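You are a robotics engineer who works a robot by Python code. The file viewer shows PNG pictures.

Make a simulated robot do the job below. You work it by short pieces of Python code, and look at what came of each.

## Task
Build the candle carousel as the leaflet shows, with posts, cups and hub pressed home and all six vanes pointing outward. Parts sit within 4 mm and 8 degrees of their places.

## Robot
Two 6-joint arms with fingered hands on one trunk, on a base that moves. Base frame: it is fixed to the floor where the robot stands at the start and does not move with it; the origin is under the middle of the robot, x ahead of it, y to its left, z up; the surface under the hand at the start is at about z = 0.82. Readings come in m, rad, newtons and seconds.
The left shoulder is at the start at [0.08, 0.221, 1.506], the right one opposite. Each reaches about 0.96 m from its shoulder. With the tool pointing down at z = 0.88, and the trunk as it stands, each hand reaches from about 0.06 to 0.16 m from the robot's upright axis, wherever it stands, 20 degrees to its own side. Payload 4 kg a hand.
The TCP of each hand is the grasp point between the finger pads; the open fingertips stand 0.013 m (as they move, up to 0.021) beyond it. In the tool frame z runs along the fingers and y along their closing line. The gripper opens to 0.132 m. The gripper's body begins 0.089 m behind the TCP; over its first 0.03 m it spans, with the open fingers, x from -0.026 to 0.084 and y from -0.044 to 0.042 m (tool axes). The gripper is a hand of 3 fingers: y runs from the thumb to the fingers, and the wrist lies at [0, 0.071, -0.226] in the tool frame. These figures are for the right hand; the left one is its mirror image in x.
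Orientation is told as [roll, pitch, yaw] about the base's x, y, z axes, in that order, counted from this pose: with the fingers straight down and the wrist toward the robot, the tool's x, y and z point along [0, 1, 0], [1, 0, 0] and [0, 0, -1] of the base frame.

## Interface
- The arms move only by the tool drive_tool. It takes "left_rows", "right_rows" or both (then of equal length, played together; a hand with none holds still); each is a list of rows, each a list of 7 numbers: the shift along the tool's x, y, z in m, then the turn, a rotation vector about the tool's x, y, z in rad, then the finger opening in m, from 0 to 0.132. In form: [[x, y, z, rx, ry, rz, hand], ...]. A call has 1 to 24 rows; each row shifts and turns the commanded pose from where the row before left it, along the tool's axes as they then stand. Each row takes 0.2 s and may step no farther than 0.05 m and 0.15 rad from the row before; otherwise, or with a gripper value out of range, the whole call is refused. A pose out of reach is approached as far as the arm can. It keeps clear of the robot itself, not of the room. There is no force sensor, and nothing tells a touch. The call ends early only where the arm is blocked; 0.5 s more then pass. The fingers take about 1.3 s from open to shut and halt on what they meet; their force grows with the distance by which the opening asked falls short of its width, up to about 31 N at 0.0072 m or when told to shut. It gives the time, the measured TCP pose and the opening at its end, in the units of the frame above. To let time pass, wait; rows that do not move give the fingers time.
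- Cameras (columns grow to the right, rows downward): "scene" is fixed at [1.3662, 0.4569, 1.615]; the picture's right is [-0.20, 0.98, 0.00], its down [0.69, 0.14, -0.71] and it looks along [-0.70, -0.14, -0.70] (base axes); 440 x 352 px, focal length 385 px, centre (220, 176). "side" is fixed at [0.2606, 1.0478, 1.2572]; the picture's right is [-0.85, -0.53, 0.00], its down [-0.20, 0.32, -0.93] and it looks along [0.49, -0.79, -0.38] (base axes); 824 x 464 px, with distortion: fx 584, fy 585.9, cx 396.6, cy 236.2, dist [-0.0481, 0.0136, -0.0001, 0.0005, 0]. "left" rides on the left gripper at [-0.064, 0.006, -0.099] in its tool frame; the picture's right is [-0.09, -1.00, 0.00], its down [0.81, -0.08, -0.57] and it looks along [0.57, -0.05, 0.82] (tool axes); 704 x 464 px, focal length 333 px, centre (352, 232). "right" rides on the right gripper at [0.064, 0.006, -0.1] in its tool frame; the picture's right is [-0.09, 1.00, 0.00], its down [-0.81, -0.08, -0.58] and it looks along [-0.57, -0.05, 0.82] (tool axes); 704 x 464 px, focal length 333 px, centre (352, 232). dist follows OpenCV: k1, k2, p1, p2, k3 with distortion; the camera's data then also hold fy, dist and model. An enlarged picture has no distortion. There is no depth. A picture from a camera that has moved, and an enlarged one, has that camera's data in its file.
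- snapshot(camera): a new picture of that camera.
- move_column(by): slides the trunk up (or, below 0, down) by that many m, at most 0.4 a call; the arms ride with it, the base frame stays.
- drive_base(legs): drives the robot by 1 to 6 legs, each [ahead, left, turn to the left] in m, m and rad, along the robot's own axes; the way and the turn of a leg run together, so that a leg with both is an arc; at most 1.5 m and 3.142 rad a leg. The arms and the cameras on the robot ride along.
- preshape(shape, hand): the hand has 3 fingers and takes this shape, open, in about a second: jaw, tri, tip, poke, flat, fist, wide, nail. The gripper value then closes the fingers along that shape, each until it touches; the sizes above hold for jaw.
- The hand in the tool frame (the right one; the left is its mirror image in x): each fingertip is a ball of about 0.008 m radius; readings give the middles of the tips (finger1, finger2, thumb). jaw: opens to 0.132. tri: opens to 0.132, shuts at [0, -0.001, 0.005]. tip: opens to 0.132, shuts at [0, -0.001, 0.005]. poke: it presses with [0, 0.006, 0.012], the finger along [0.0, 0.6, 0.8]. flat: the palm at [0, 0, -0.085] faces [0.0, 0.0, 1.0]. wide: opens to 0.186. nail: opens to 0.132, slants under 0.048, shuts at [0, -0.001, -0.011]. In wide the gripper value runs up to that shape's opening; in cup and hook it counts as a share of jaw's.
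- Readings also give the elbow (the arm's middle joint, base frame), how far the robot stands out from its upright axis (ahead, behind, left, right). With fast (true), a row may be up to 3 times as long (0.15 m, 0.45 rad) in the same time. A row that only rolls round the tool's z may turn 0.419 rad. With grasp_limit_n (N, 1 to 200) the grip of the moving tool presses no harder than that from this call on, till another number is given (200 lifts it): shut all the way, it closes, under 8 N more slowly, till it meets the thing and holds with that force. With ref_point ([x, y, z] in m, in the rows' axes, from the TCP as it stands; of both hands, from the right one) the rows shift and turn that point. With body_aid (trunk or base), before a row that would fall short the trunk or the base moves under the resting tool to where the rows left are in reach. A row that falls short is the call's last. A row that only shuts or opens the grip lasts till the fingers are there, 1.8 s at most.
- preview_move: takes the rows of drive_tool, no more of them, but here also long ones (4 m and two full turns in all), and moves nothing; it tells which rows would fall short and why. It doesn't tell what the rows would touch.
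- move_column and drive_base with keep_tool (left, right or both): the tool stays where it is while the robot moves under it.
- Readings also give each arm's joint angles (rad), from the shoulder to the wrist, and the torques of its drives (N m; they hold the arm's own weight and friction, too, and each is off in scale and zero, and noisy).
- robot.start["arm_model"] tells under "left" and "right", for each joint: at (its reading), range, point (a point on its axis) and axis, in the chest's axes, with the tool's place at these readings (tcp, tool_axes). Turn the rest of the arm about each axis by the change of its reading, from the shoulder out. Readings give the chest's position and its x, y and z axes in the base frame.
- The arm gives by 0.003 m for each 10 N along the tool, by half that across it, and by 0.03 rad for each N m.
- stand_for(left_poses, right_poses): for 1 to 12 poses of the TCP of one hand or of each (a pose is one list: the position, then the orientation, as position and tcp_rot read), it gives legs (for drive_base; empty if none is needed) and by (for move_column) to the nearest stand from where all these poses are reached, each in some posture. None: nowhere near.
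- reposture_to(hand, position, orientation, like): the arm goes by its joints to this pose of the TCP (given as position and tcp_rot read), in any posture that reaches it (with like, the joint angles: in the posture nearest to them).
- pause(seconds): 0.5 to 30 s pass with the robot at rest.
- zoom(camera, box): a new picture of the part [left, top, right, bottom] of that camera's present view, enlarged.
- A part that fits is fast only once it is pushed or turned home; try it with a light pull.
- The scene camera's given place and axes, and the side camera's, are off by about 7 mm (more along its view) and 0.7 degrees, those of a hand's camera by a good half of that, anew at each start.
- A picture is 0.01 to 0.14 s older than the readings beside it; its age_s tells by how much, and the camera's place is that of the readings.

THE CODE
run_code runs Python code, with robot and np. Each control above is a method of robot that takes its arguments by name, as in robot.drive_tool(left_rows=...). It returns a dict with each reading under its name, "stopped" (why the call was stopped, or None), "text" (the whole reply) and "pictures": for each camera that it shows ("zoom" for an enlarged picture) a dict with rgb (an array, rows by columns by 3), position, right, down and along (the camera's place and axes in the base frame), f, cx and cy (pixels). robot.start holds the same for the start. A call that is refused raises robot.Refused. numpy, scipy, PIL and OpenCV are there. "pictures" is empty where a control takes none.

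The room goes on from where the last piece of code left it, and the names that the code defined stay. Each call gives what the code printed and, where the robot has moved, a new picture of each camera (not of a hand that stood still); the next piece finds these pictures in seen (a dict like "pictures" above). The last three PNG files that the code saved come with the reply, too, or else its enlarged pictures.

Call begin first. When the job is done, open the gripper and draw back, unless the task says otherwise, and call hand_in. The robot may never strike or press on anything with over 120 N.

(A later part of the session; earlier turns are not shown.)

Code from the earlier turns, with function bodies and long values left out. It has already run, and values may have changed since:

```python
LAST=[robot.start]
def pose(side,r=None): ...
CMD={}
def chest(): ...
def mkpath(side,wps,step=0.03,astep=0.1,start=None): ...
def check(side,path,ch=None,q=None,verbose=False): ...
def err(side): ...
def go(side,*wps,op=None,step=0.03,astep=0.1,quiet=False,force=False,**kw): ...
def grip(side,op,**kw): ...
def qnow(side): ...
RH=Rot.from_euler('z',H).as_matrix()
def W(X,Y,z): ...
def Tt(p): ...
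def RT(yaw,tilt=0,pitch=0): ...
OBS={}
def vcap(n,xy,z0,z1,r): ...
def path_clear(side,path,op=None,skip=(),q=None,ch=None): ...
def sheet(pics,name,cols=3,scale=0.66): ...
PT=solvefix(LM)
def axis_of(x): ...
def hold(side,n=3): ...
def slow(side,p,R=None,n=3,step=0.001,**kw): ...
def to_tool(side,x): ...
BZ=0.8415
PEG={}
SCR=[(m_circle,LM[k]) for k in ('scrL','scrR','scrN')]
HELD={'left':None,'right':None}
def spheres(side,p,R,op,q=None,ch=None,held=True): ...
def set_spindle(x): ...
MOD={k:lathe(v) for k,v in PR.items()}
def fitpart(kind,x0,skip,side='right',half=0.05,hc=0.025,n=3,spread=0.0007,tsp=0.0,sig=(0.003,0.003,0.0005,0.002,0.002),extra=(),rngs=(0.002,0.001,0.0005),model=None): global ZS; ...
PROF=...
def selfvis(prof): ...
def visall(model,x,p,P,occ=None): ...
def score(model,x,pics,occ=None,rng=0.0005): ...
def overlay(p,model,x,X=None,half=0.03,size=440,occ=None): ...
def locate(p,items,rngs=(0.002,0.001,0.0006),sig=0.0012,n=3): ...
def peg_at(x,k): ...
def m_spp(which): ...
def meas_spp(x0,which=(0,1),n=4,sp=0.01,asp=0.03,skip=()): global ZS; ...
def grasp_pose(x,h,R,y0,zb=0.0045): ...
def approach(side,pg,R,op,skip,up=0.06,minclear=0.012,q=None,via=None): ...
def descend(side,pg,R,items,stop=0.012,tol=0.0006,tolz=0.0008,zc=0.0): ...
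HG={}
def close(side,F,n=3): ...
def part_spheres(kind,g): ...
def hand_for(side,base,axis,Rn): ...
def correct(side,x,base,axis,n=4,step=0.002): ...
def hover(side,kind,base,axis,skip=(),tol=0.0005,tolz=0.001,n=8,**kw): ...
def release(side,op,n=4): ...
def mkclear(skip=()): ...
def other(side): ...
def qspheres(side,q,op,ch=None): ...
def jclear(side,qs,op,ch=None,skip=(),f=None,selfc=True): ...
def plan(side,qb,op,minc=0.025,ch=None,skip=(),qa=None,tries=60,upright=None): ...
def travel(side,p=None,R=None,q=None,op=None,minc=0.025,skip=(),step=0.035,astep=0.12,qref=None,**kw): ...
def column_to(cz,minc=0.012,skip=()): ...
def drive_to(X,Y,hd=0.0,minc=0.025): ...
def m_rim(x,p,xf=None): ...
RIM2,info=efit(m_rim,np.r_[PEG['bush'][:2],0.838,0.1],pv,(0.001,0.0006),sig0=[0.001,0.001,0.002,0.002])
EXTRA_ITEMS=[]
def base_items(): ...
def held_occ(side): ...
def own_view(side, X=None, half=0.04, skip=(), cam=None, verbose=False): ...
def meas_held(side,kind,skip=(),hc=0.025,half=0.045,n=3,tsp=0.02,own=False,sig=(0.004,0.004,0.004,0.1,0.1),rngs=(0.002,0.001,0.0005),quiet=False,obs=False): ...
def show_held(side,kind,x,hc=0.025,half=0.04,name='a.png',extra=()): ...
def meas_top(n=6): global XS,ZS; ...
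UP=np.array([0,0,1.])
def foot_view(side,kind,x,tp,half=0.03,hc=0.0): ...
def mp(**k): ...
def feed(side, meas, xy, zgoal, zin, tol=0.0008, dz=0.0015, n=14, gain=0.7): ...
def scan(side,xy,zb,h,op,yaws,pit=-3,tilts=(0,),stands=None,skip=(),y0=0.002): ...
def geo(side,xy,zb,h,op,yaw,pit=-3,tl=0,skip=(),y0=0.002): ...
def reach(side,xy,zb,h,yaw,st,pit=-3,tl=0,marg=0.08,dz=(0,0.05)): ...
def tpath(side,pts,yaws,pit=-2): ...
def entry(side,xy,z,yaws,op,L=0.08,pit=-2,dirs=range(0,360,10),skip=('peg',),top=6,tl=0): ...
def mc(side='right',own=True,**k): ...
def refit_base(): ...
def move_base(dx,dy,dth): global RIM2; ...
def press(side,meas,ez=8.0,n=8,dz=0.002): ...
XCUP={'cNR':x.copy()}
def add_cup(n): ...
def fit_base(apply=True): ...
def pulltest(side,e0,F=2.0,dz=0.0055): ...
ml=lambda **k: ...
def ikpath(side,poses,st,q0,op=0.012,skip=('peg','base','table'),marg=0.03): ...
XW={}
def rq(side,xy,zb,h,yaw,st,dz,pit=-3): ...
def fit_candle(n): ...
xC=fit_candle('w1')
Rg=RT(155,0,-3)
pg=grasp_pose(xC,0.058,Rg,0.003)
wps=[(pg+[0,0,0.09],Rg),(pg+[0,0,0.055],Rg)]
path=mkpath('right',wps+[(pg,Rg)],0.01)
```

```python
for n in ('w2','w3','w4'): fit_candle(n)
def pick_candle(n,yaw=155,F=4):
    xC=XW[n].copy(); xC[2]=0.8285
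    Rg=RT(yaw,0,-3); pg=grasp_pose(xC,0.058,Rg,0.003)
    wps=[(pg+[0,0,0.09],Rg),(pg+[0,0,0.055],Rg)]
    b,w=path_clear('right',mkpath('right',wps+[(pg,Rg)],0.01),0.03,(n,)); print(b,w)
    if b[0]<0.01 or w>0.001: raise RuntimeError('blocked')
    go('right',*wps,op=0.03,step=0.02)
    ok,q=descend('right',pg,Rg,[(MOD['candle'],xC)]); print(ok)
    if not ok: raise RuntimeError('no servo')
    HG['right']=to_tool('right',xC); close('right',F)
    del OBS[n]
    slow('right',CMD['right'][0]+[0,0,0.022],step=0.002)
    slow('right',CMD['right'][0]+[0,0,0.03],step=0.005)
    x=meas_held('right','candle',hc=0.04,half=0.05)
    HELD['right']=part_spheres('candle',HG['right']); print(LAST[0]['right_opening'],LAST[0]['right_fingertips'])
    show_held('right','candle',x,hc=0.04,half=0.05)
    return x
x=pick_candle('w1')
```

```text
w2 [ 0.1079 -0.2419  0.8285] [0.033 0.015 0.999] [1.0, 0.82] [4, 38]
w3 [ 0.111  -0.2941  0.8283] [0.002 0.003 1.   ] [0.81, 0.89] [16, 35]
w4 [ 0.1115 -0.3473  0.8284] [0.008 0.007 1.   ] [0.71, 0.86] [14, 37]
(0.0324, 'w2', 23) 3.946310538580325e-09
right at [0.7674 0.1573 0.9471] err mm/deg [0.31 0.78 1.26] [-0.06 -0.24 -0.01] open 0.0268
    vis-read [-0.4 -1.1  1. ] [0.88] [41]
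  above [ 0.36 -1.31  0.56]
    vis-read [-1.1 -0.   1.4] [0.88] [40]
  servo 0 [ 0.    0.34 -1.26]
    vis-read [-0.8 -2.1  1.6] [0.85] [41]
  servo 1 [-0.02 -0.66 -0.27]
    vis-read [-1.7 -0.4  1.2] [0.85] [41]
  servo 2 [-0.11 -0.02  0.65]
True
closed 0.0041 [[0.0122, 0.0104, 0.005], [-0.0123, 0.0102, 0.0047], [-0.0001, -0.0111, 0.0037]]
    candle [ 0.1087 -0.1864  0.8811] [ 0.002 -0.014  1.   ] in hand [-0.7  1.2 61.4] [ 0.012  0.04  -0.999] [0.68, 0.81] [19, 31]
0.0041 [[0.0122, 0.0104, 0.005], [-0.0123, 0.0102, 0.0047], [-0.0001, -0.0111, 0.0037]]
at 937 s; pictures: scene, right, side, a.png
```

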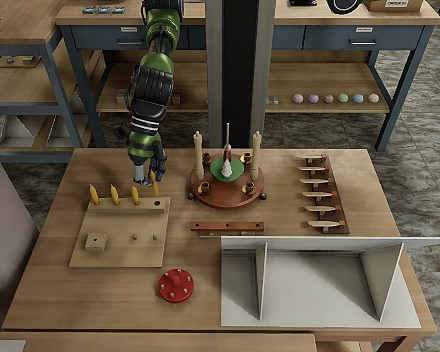

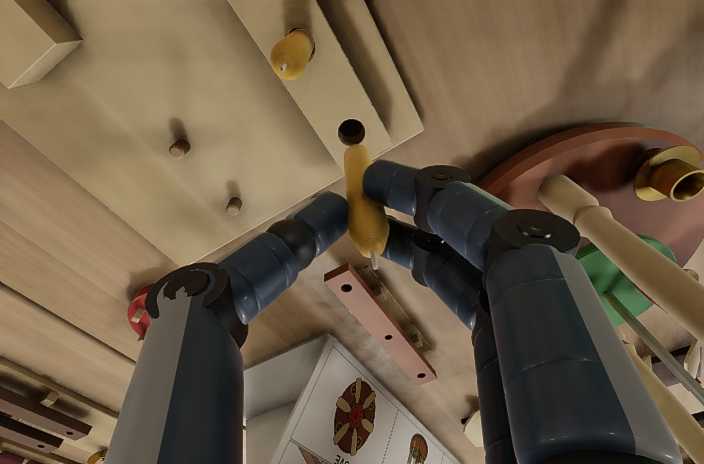

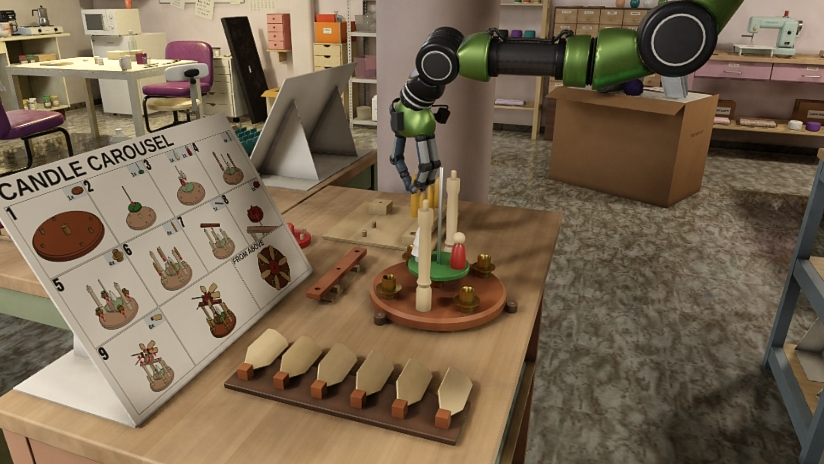

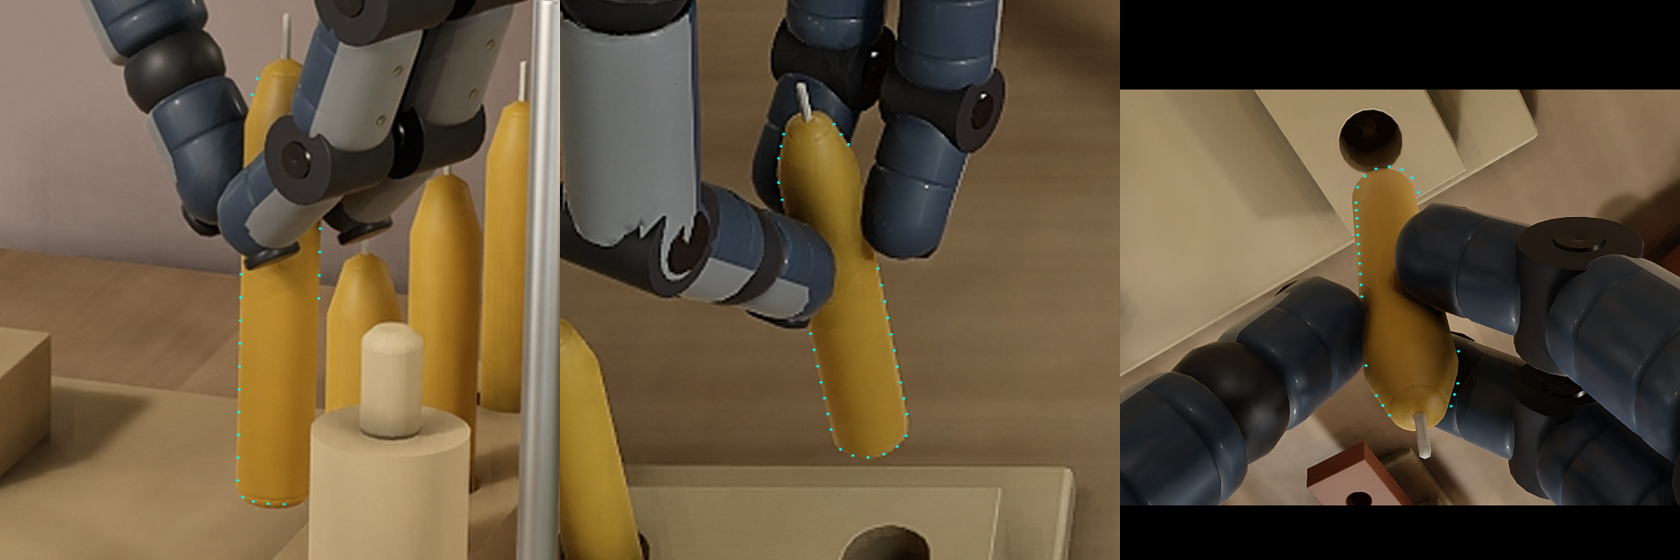

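```python
def base_items(): return [(m_rim,RIM2)]+SCR+EXTRA_ITEMS+[(MOD['cup'],np.r_[PEG[n][:2],BZ+0.0003,0,0]) for n in XCUP]
def mw(side='right',own=True,**k):
    x=meas_held(side,'candle',skip=('cupc',),hc=0.035,half=0.05,own=own,quiet=True,tsp=0.01,**k)
    print('  candle',Tt(x[:3]),(RH.T@axis_of(x)).round(3),'hand',(HG[side][0]*1000).round(1),'err',err(side)[0].round(1),LAST[0][side+'_opening']); return x
print(entry('right',PEG['cFL'],0.882,range(96,116,3),0.005,L=0.06,dirs=range(-60,90,15),pit=-3,skip=('cupcFL',)))
T_=Tt(PEG['cFL'])
wps=tpath('right',[(0.14,-0.12,0.90),(0.145,0.0,0.90),(0.125,T_[1],0.888)],[150,120,106],pit=-3)
wp2=tpath('right',[(T_[0]+0.02,T_[1],0.884)],[106],pit=-3)
path=mkpath('right',wps+wp2+tpath('right',[(T_[0],T_[1],0.882),(T_[0],T_[1],0.856)],[106,106],pit=-3),0.01); print(check('right',path)[:2], path_clear('right',path,0.005,('cupcFL',)))
b,w=path_clear('right',mkpath('right',wps,0.01),0.005,()); print(b,w)
```

```text
[(24.0, np.float64(29.5), 96, -15, 'postL'), (24.0, np.float64(29.4), 96, 0, 'postL'), (24.0, np.float64(29.0), 96, 15, 'postL'), (24.0, np.float64(28.3), 96, 30, 'postL'), (24.0, np.float64(27.3), 96, 45, 'postL'), (24.0, np.float64(26.6), 96, 60, 'postL')]
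(np.float64(0.015654742740976373), np.float64(0.12088640970415432)) ((0.0125, 'base', 37), np.float64(0.015654742740976373))
(0.0466, 'w2', 0) 0.010982861943716244
at 937 s; pictures: none, as the robot has not moved
```

```python
for cz in (1.46,1.48,1.5,1.52):
    P_=tpath('right',[(0.125,-0.1,0.90),(0.125,0.0,0.90),(0.105,T_[1],0.888),(T_[0],T_[1],0.882),(T_[0],T_[1],0.856)],[145,115,103,103,103],pit=-3)
    print(cz,ikpath('right',P_,(-0.5277,0.0345,cz,0.01),qnow('right'),0.005,skip=('cupcFL','base')))
print([(y,geo('right',PEG['cFL'],0.858,0.057,0.024,y,pit=-3,skip=('cupc',),y0=0.003)) for y in range(92,116,3)])
```

```text
1.46 (np.float64(0.0), np.float64(0.15), (0.013, 'postL'), array([-0.53,  0.6 ,  0.  ,  0.99, -0.63, -1.79, -1.35]))
1.48 (np.float64(0.0), np.float64(0.2), (0.013, 'postL'), array([-0.53,  0.61,  0.  ,  0.92, -0.63, -1.74, -1.31]))
1.5 (np.float64(0.0), np.float64(0.25), (0.013, 'postL'), array([-0.53,  0.63,  0.  ,  0.83, -0.62, -1.68, -1.27]))
1.52 (np.float64(0.0), np.float64(0.31), (0.013, 'postL'), array([-0.53,  0.65,  0.  ,  0.73, -0.62, -1.62, -1.22]))
[(92, (7, 'postL')), (95, (9, 'postL')), (98, (11, 'postL')), (101, (14, 'postL')), (104, (16, 'postL')), (107, (15, 'spindle')), (110, (11, 'spindle')), (113, (7, 'spindle'))]
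at 937 s; pictures: none, as the robot has not moved
```

```python
go('right',(CMD['right'][0]+RH@np.array([0.01,0.03,0.06]),CMD['right'][1]),step=0.012)
column_to(1.50)
wps=tpath('right',[(0.125,-0.1,0.90),(0.125,0.0,0.90),(0.11,T_[1],0.888)],[145,115,104],pit=-3)
wp2=tpath('right',[(T_[0]+0.015,T_[1],0.884)],[104],pit=-3)
path=mkpath('right',wps,0.01); b,w=path_clear('right',path,0.005,()); print(b,w)
assert b[0]>0.015 and w<0.001
go('right',*wps,step=0.012); go('right',*wp2,step=0.004)
x=mw(); show_held('right','candle',x,hc=0.025,half=0.05)
```

```text
right at [0.77   0.1894 1.0021] err mm/deg [-0.75  0.39 -1.93] [-0.06 -0.24 -0.01] open 0.0038
column clear (0.07097340267551389, 'w2')
chest [0.0973, 0.2549, 1.5004] [-0.752, 0.088]
(0.0348, 'cupcFL', 21) 1.2305693201682757e-09
right at [0.7186 0.3948 0.9486] err mm/deg [-1.37  0.84 -0.66] [-0.04  0.23  0.15] open 0.0038
right at [0.6875 0.3882 0.9462] err mm/deg [-2.58 -0.01  0.94] [0.14 0.25 0.37] open 0.0041
  candle [0.0769 0.0537 0.8831] [-0.001  0.062  0.998] hand [ 0.  -2.2 63.1] err [-2.6 -0.   0.9] 0.0041
at 947 s; pictures: scene, right, left, side, a.png
```

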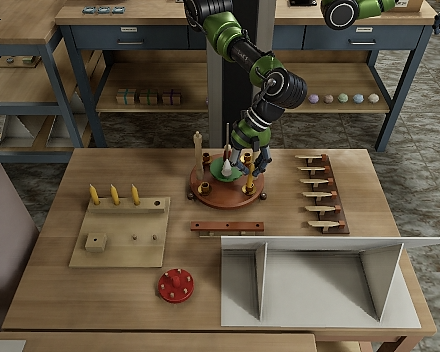

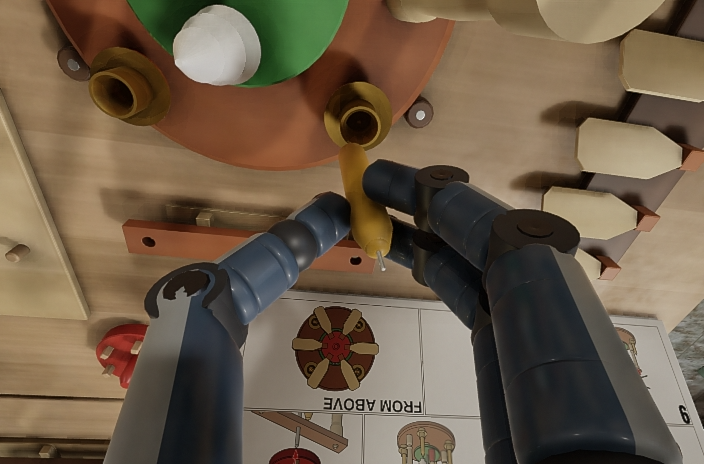

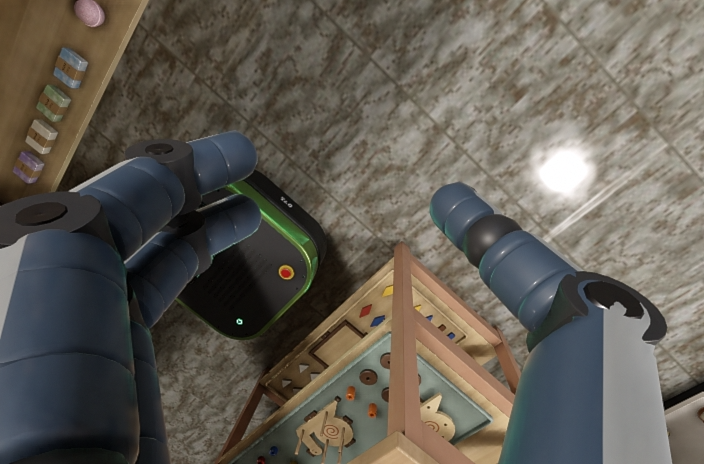

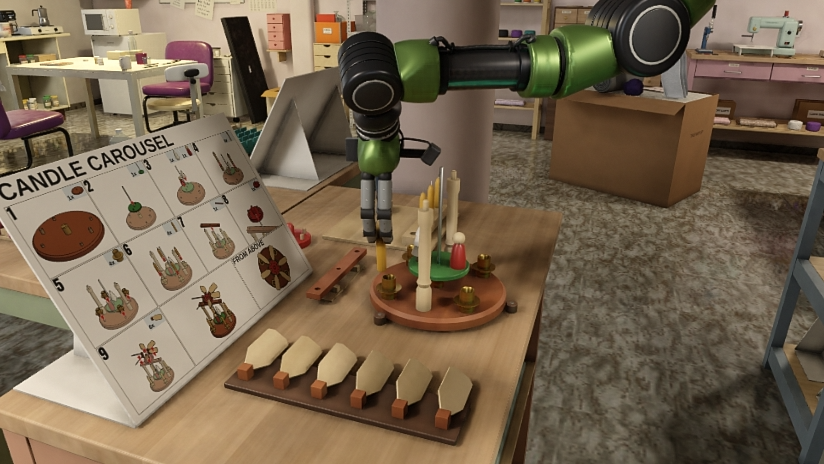

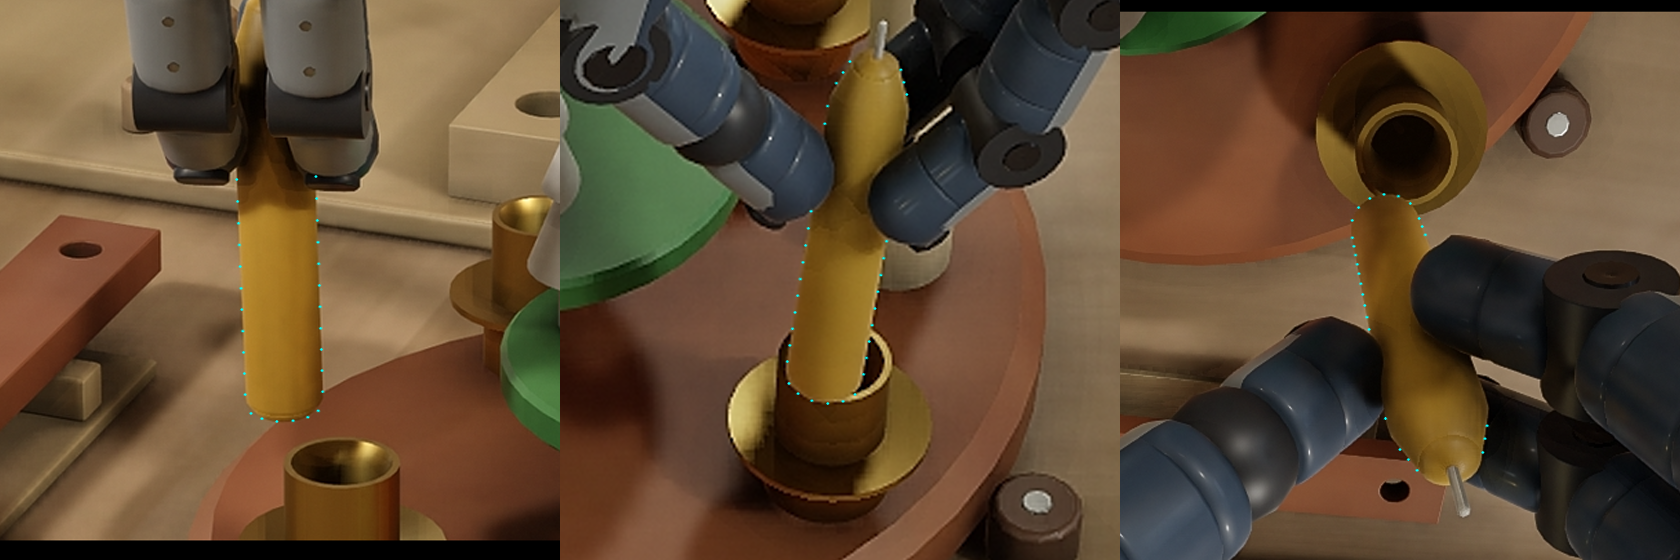

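```python
def best_yaw(side,base,yaws,skip,op,pit=-3,dzs=(0,0.012,0.024)):
    f=mkclear(skip+('base','table')); out=[]
    for y in yaws:
        p,R=hand_for(side,base,UP,RT(y,0,pit)); c=min(f(spheres(side,p+[0,0,d],R,op,held=False)) for d in dzs); out.append((round(c[0]*1000,1),y,c[1]))
    out.sort(reverse=True); print(out[:4]); return out[0][1]
def put_candle(n,yaws,side='right'):
    global x
    HELD[side]=part_spheres('candle',HG[side])
    y=best_yaw(side,np.r_[PEG[n][:2],0.858],yaws,('cup'+n,),0.022)
    p,R=hand_for(side,np.r_[PEG[n][:2],0.879],UP,RT(y,0,-3))
    slow(side,p-err(side)[0]*0.001,R,step=0.002)
    m=lambda:mw(side)
    ok,x=feed(side,m,PEG[n],0.875,0.869,tol=0.001,dz=0.0025,n=14)
    print(ok); show_held(side,'candle',x,hc=0.02,half=0.05); return ok
put_candle('cFL',range(94,112,2))
```

```text
[(16.7, 98, 'tree'), (16.3, 100, 'spindle'), (15.3, 96, 'tree'), (13.9, 94, 'postL')]
  candle [0.064  0.0556 0.879 ] [ 0.01  -0.002  1.   ] hand [ 0.4 -2.5 61.8] err [-1.9 -0.5 -0.3] 0.0041
  candle [0.0641 0.0559 0.8789] [ 0.011 -0.007  1.   ] hand [ 0.4 -2.2 61.9] err [-2.2 -1.1 -0.3] 0.0042
  candle [0.0664 0.0584 0.8775] [-0.002 -0.048  0.999] hand [-0.9 -1.1 60.8] err [-1.5 -0.1 -0.4] 0.0054
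  candle [0.0652 0.0574 0.8772] [-0.001 -0.048  0.999] hand [-1.3  0.6 62.2] err [-1.3 -1.6  0.5] 0.0054
  candle [0.0651 0.0571 0.8771] [-0.001 -0.049  0.999] hand [-1.3  0.4 62.3] err [-1.1 -1.2  0.5] 0.0054
  candle [0.0645 0.0559 0.8728] [-0.001 -0.037  0.999] hand [-1.2 -1.7 63.1] err [-1.6 -0.1 -0.2] 0.0054
  candle [0.0641 0.0559 0.8724] [ 0.002 -0.048  0.999] hand [-0.6 -0.4 61.1] err [-1.1 -1.3 -0.3] 0.0054
  candle [0.0644 0.056  0.8705] [ 0.003 -0.047  0.999] hand [-0.7 -1.  61.9] err [-1.4 -1.3  1.1] 0.0054
  candle [0.0643 0.0571 0.8679] [-0.01  -0.038  0.999] hand [-0.8 -1.1 61.4] err [-1.9 -0.5  0.6] 0.0054
True
at 958 s; pictures: scene, right, side, a.png
```

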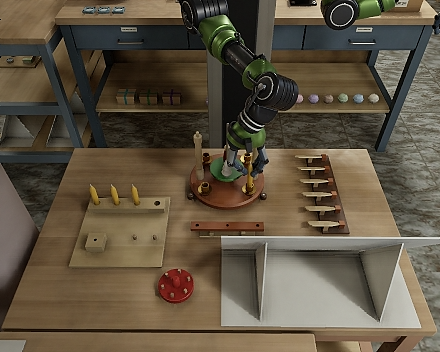

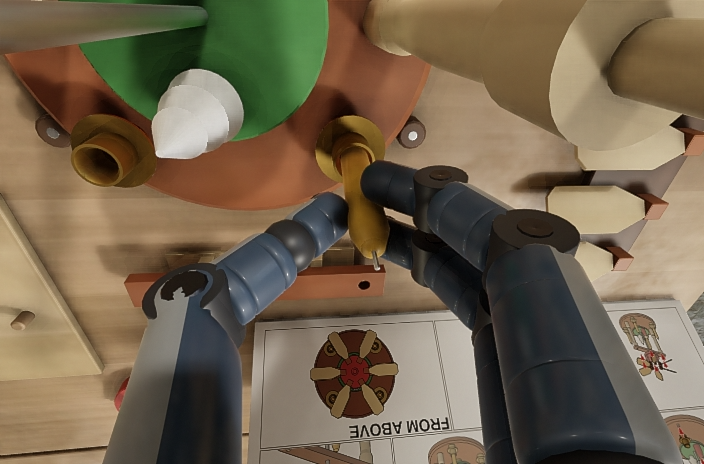

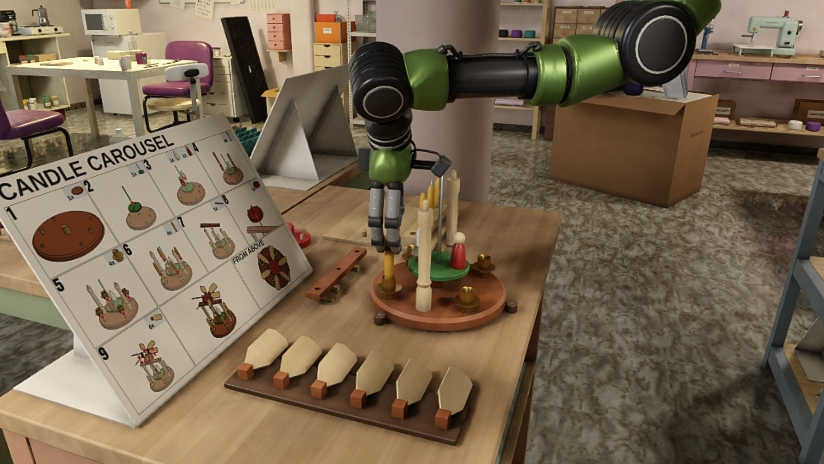

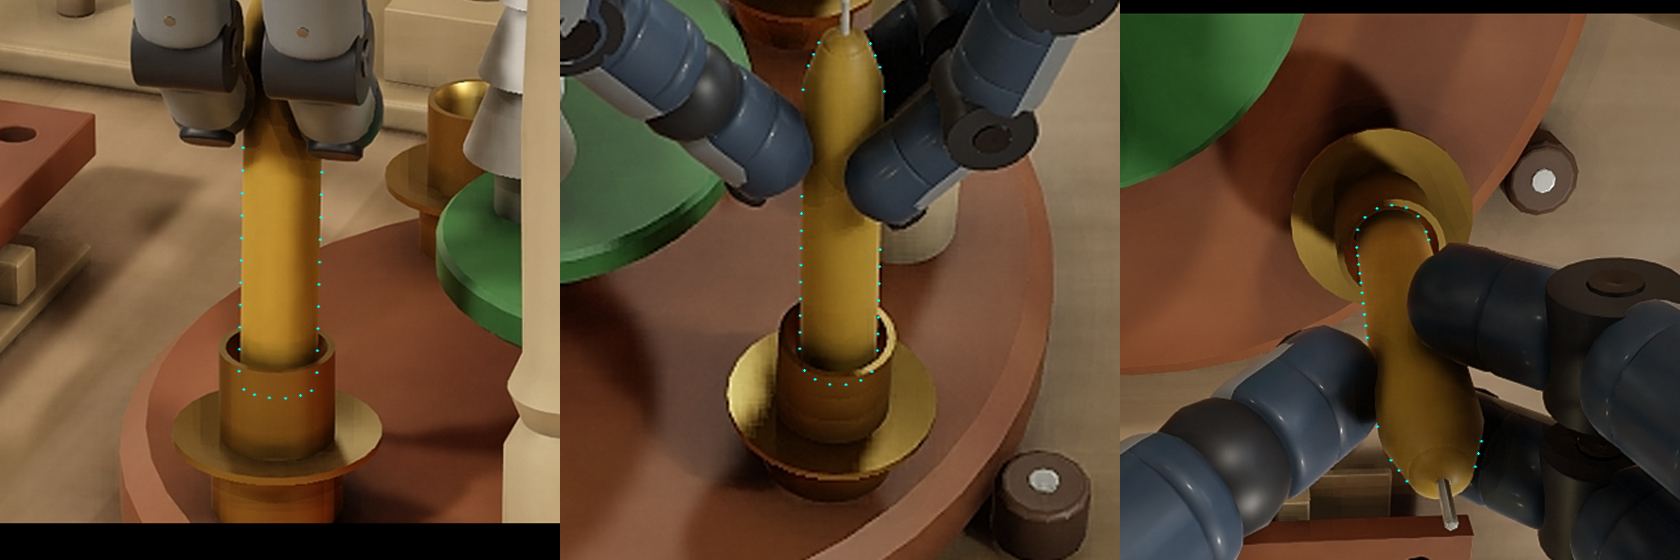

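```python
def seat_candle(n,side='right',N=8):
    global x
    e0=err(side)[0][2]; zs=[x[2]]
    for k in range(N):
        a=axis_of(x); tip=x[:3]+a*0.058
        d=np.r_[(PEG[n][:2]-tip[:2])*0.7,-0.0025]
        slow(side,CMD[side][0]+d,step=0.001); x=mw(side); zs.append(x[2])
        if err(side)[0][2]-e0>2.6 or (x[2]<0.8615 and zs[-2]-zs[-1]<0.0007): break
    show_held(side,'candle',x,hc=0.03,half=0.05)
seat_candle('cFL')
```

```text
candle [0.0649 0.0574 0.8643] [-0.004 -0.017  1.   ] hand [ 1.  -2.4 62.6] err [-0.4  0.5  0.8] 0.0053
  candle [0.0648 0.0572 0.8627] [ 0.006 -0.028  1.   ] hand [-0.2 -0.6 61.9] err [-0.9 -1.8  0.8] 0.0053
  candle [0.065  0.0572 0.8601] [-0.013 -0.026  1.   ] hand [-1.  -0.8 61.6] err [-1.2 -2.3  0.4] 0.0053
  candle [0.0656 0.0573 0.858 ] [-0.021 -0.009  1.   ] hand [-1.9 -2.1 61.7] err [-1.9 -1.9  1.1] 0.0053
  candle [0.0654 0.0572 0.8555] [-0.023 -0.004  1.   ] hand [-1.3 -2.8 61.5] err [-2.  -1.1  0.9] 0.0053
  candle [0.066  0.0572 0.8546] [-0.032 -0.009  0.999] hand [-1.1 -3.  60.3] err [-1.7 -0.3  1.4] 0.0055
  candle [0.065  0.0571 0.8551] [-0.004 -0.003  1.   ] hand [-0.6 -2.6 60.4] err [-2.4 -0.8  4.4] 0.0055
at 964 s; pictures: scene, right, side, a.png
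```

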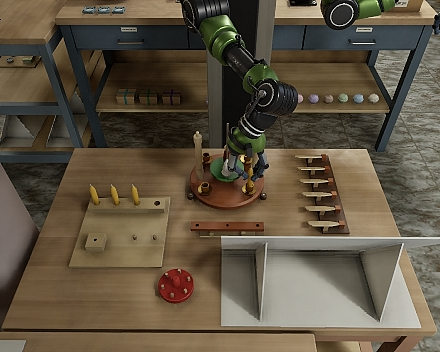

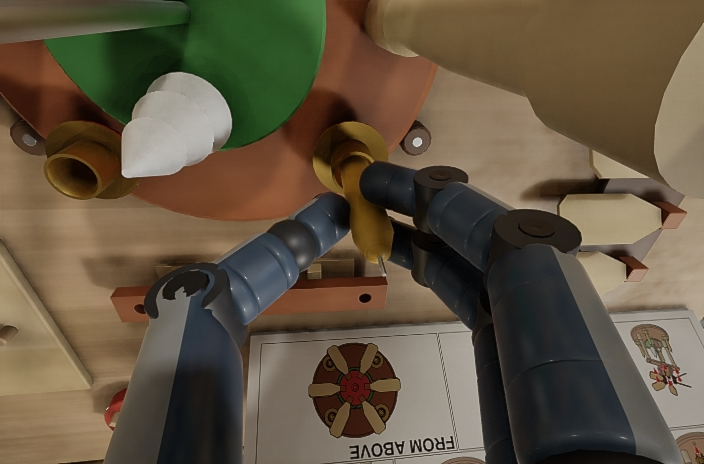

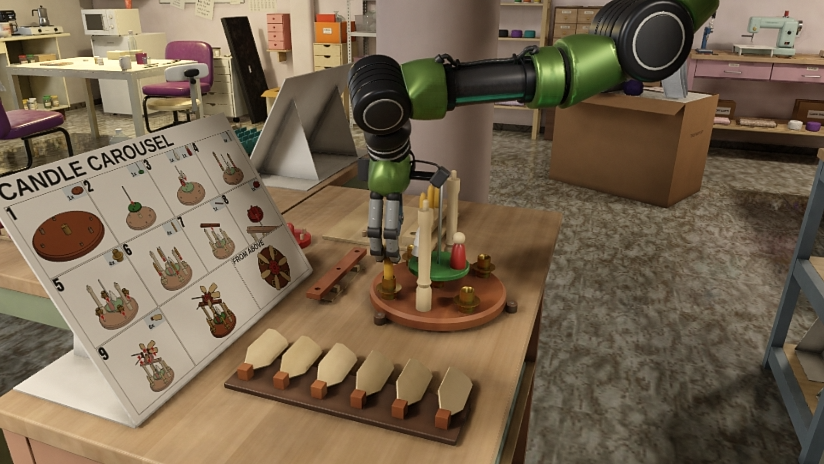

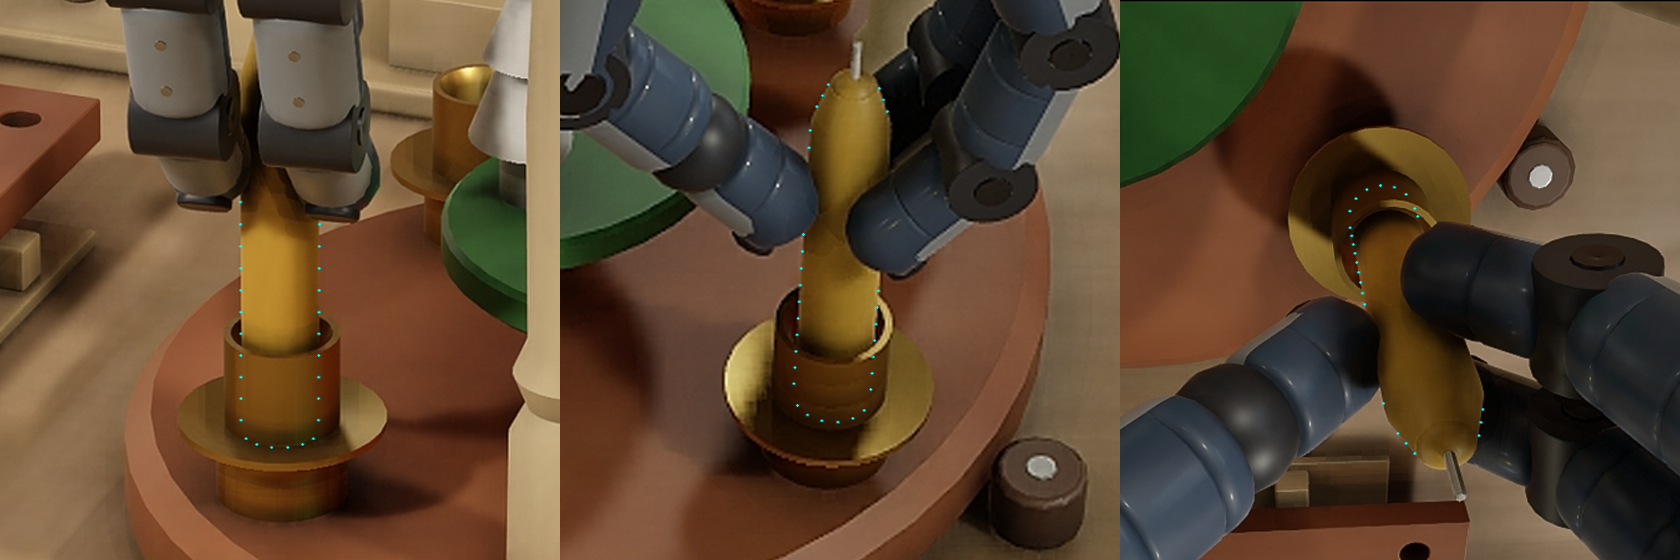

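```python
XCAN={}
def leave_candle(n,out,side='right',op=0.022):
    global x
    slow(side,CMD[side][0]+[0,0,0.002],step=0.001)
    release(side,op); grip(side,op,grasp_limit_n=200,quiet=True)
    p,R=CMD[side]; b,w=path_clear(side,mkpath(side,[(p+[0,0,0.048],R),(p+RH@np.array(out)+[0,0,0.055],R)],0.006),op,('cup'+n,)); print(b,w)
    assert b[0]>0.005 and w<0.001
    slow(side,p+[0,0,0.048],step=0.004)
    vcap('can'+n,PEG[n],0.855,0.945,0.007)
    go(side,(p+RH@np.array(out)+[0,0,0.055],R),step=0.006,quiet=True)
    x,info=fitpart('candle',np.r_[PEG[n][:2],0.855,0,0],('can'+n,'cup'+n),hc=0.05,half=0.05,tsp=0.02,sig=(0.001,0.001,0.002,0.1,0.1)); XCAN[n]=x
    print('placed',n,Tt(x[:3]),(RH.T@axis_of(x)).round(3),info['inl'])
leave_candle('cFL',(0.045,0,0))
wps=[(W(0.12,-0.02,1.0),RT(120,0,-3)),(W(0.12,-0.15,1.0),RT(150,0,-3))]
b,w=path_clear('right',mkpath('right',wps,0.01),0.022); print(b,w); assert b[0]>0.015 and w<0.001
go('right',*wps,step=0.02)
XW['w2']=np.r_[W(0.1104,-0.2408,0.8285),0,0]
x=pick_candle('w2')
```

```text
(0.0145, 'postL', 0) 5.121034560723812e-09
placed cFL [0.0648 0.0571 0.8554] [-0.002  0.     1.   ] [0.89, 0.82]
(0.0284, 'cancFL', 0) 2.9006309780476428e-09
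right at [0.7664 0.1955 0.9998] err mm/deg [-0.77 -0.86 -0.2 ] [ 0.07  0.38 -0.11] open 0.0228
(0.0321, 'w3', 19) 1.8929868228584703e-09
right at [0.7788 0.1035 0.946 ] err mm/deg [ 0.78 -1.1   0.16] [0.08 0.31 0.16] open 0.0311
    vis-read [-0.3 -0.7  1.2] [0.84] [43]
  above [-0.41 -2.17  1.06]
    vis-read [-0.9 -1.2  1.1] [0.85] [41]
  servo 0 [-1.44  0.93  1.68]
    vis-read [-0.6 -1.7  1.7] [0.83] [41]
  servo 1 [-0.05 -0.32  0.32]
True
closed 0.0049 [[0.012, 0.013, 0.0048], [-0.012, 0.0067, 0.0052], [0.0011, -0.0094, 0.0035]]
    candle [ 0.1119 -0.243   0.8816] [-0.024  0.006  1.   ] in hand [ 1.4 -1.2 61.2] [ 0.005  0.082 -0.997] [0.92, 0.84] [12, 32]
0.004 [[0.0117, 0.0121, 0.0048], [-0.012, 0.0067, 0.0052], [-0.0001, -0.0112, 0.0033]]
at 991 s; pictures: scene, right, side, a.png
```

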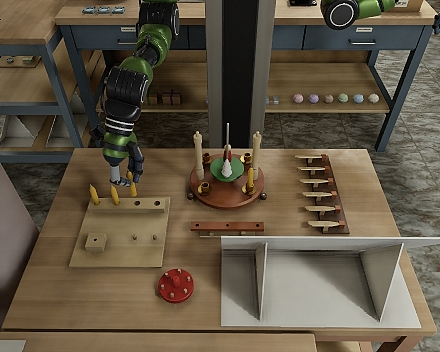

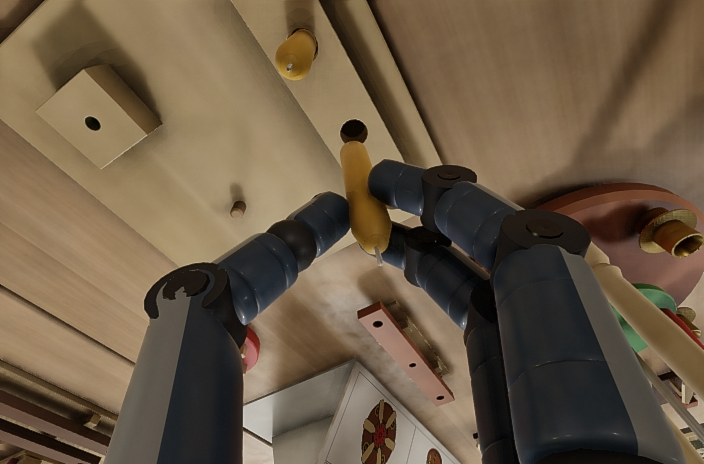

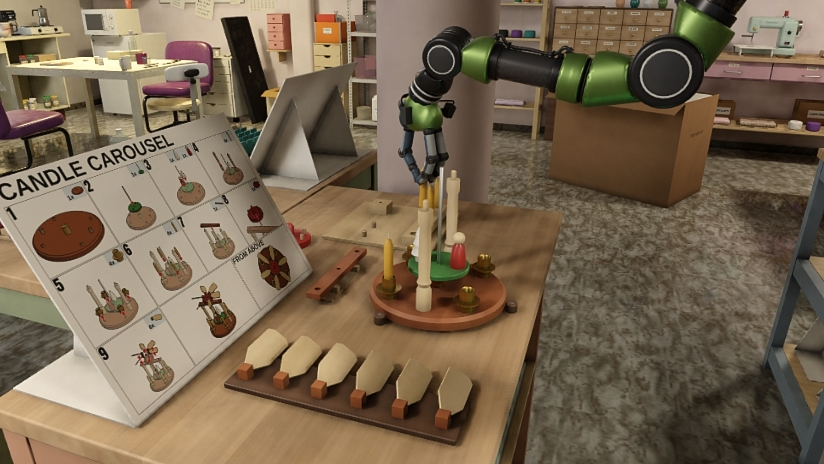

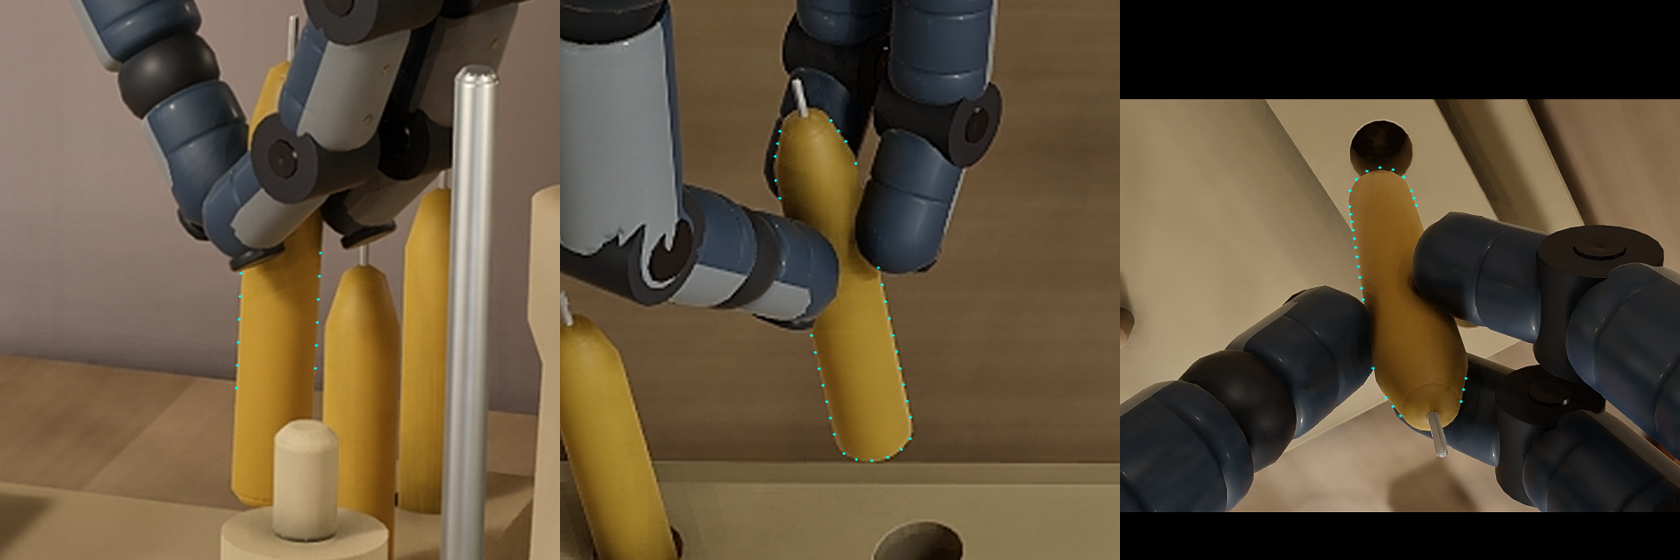

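```python
hold('right',6); print(LAST[0]['right_opening'],LAST[0]['right_fingertips'])
x=mw()
print(entry('right',PEG['cNL'],0.882,range(140,165,4),0.005,L=0.06,dirs=range(120,240,15),pit=-3,skip=('cupcNL',),top=3))
T_=Tt(PEG['cNL'])
wps=tpath('right',[(0.02,-0.22,0.89),(-0.11,-0.13,0.89),(-0.13,-0.02,0.89),(-0.11,T_[1],0.888)],[152,150,150,150],pit=-3)
wp2=tpath('right',[(T_[0]-0.015,T_[1],0.884)],[150],pit=-3)
path=mkpath('right',wps+wp2+tpath('right',[(T_[0],T_[1],0.882),(T_[0],T_[1],0.854)],[150,150],pit=-3),0.01); print(check('right',path)[:2], path_clear('right',path,0.005,('cupcNL','base')))
b,w=path_clear('right',mkpath('right',wps,0.01),0.005,()); print(b,w)
```

```text
0.0049 [[0.0117, 0.0121, 0.0048], [-0.012, 0.0067, 0.0052], [-0.0001, -0.0112, 0.0033]]
  candle [ 0.1116 -0.2418  0.8809] [-0.022 -0.021  1.   ] hand [ 0.  -0.2 61.5] err [-0.1 -1.8  1.7] 0.0049
[(19.6, np.float64(28.0), 148, 180, 'postL'), (19.6, np.float64(27.9), 148, 195, 'postL'), (19.6, np.float64(27.0), 148, 165, 'postL')]
(np.float64(6.535641520555286e-12), np.float64(0.038268703354612965)) ((0.0092, 'postL', 55), np.float64(6.535641520555286e-12))
(0.0392, 'w3', 0) 6.535641520555286e-12
at 992 s; pictures: scene, side, 1863_zoom.png, 1864_zoom.png, 1865_zoom.png
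```

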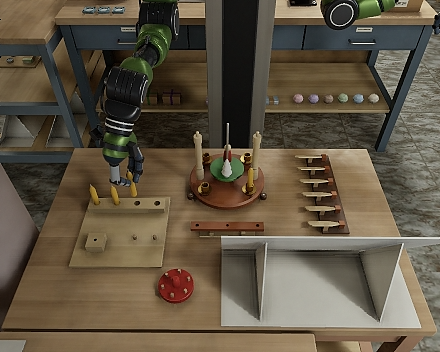

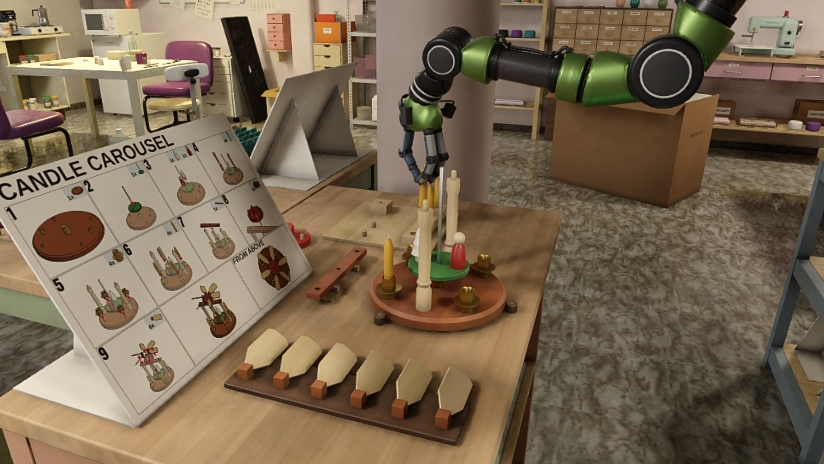

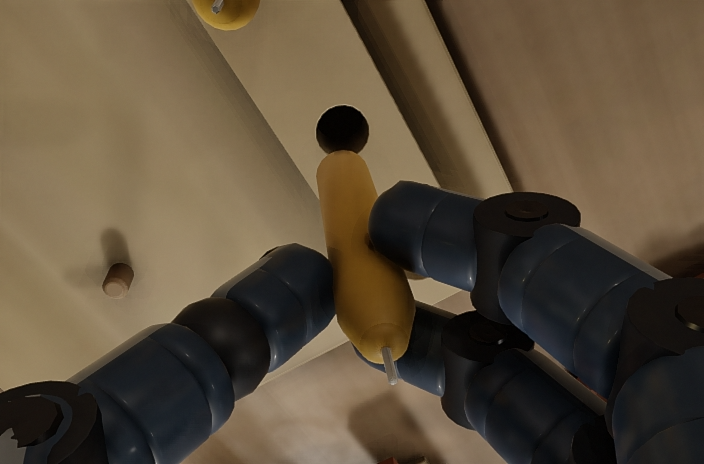

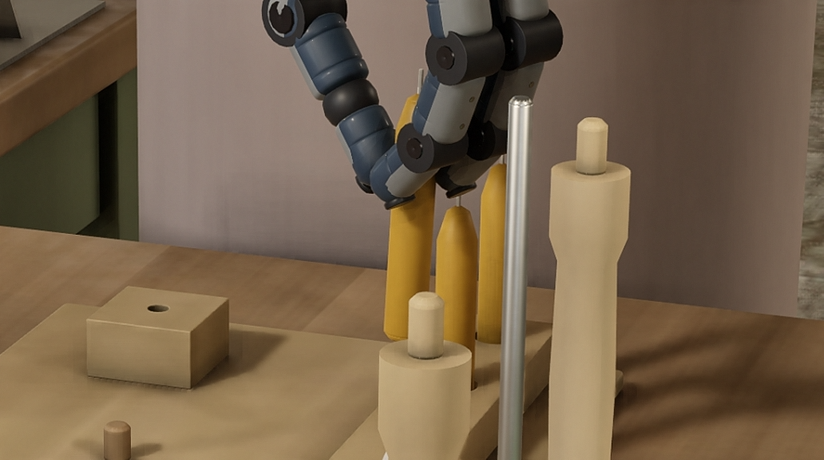

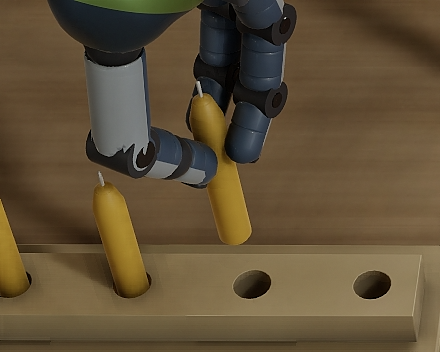

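```python
wps=tpath('right',[(0.02,-0.22,0.89),(-0.10,-0.13,0.89),(-0.11,-0.02,0.89),(-0.10,T_[1],0.888)],[152,148,148,148],pit=-3)
wp2=tpath('right',[(T_[0]-0.015,T_[1],0.884)],[148],pit=-3)
b,w=path_clear('right',mkpath('right',wps,0.01),0.005,()); print(b,w); assert b[0]>0.015 and w<0.001
go('right',*wps,step=0.012); go('right',*wp2,step=0.004)
x=mw(); print(LAST[0]['right_fingertips']); show_held('right','candle',x,hc=0.025,half=0.05)
_=best_yaw('right',np.r_[PEG['cNL'][:2],0.855],range(136,162,2),('cupcNL',),0.022)
```

```text
(0.0349, 'cupcNL', 44) 5.286986915451141e-12
right at [0.5159 0.3524 0.9506] err mm/deg [-1.16 -2.52  1.24] [ 0.03  0.25 -0.02] open 0.0049
right at [0.5469 0.3591 0.9469] err mm/deg [-0.19 -1.59  1.54] [ 0.14  0.2  -0.03] open 0.0049
  candle [-0.0703  0.0518  0.8859] [-0.007  0.002  1.   ] hand [ 0.6 -0.3 61.2] err [-0.2 -1.6  1.5] 0.0049
[[0.0117, 0.0121, 0.0048], [-0.012, 0.0067, 0.0052], [-0.0001, -0.0112, 0.0033]]
[(8.9, 152, 'postL'), (8.6, 154, 'postL'), (8.3, 150, 'postL'), (7.9, 156, 'postL')]
at 1003 s; pictures: scene, right, side, a.png
```

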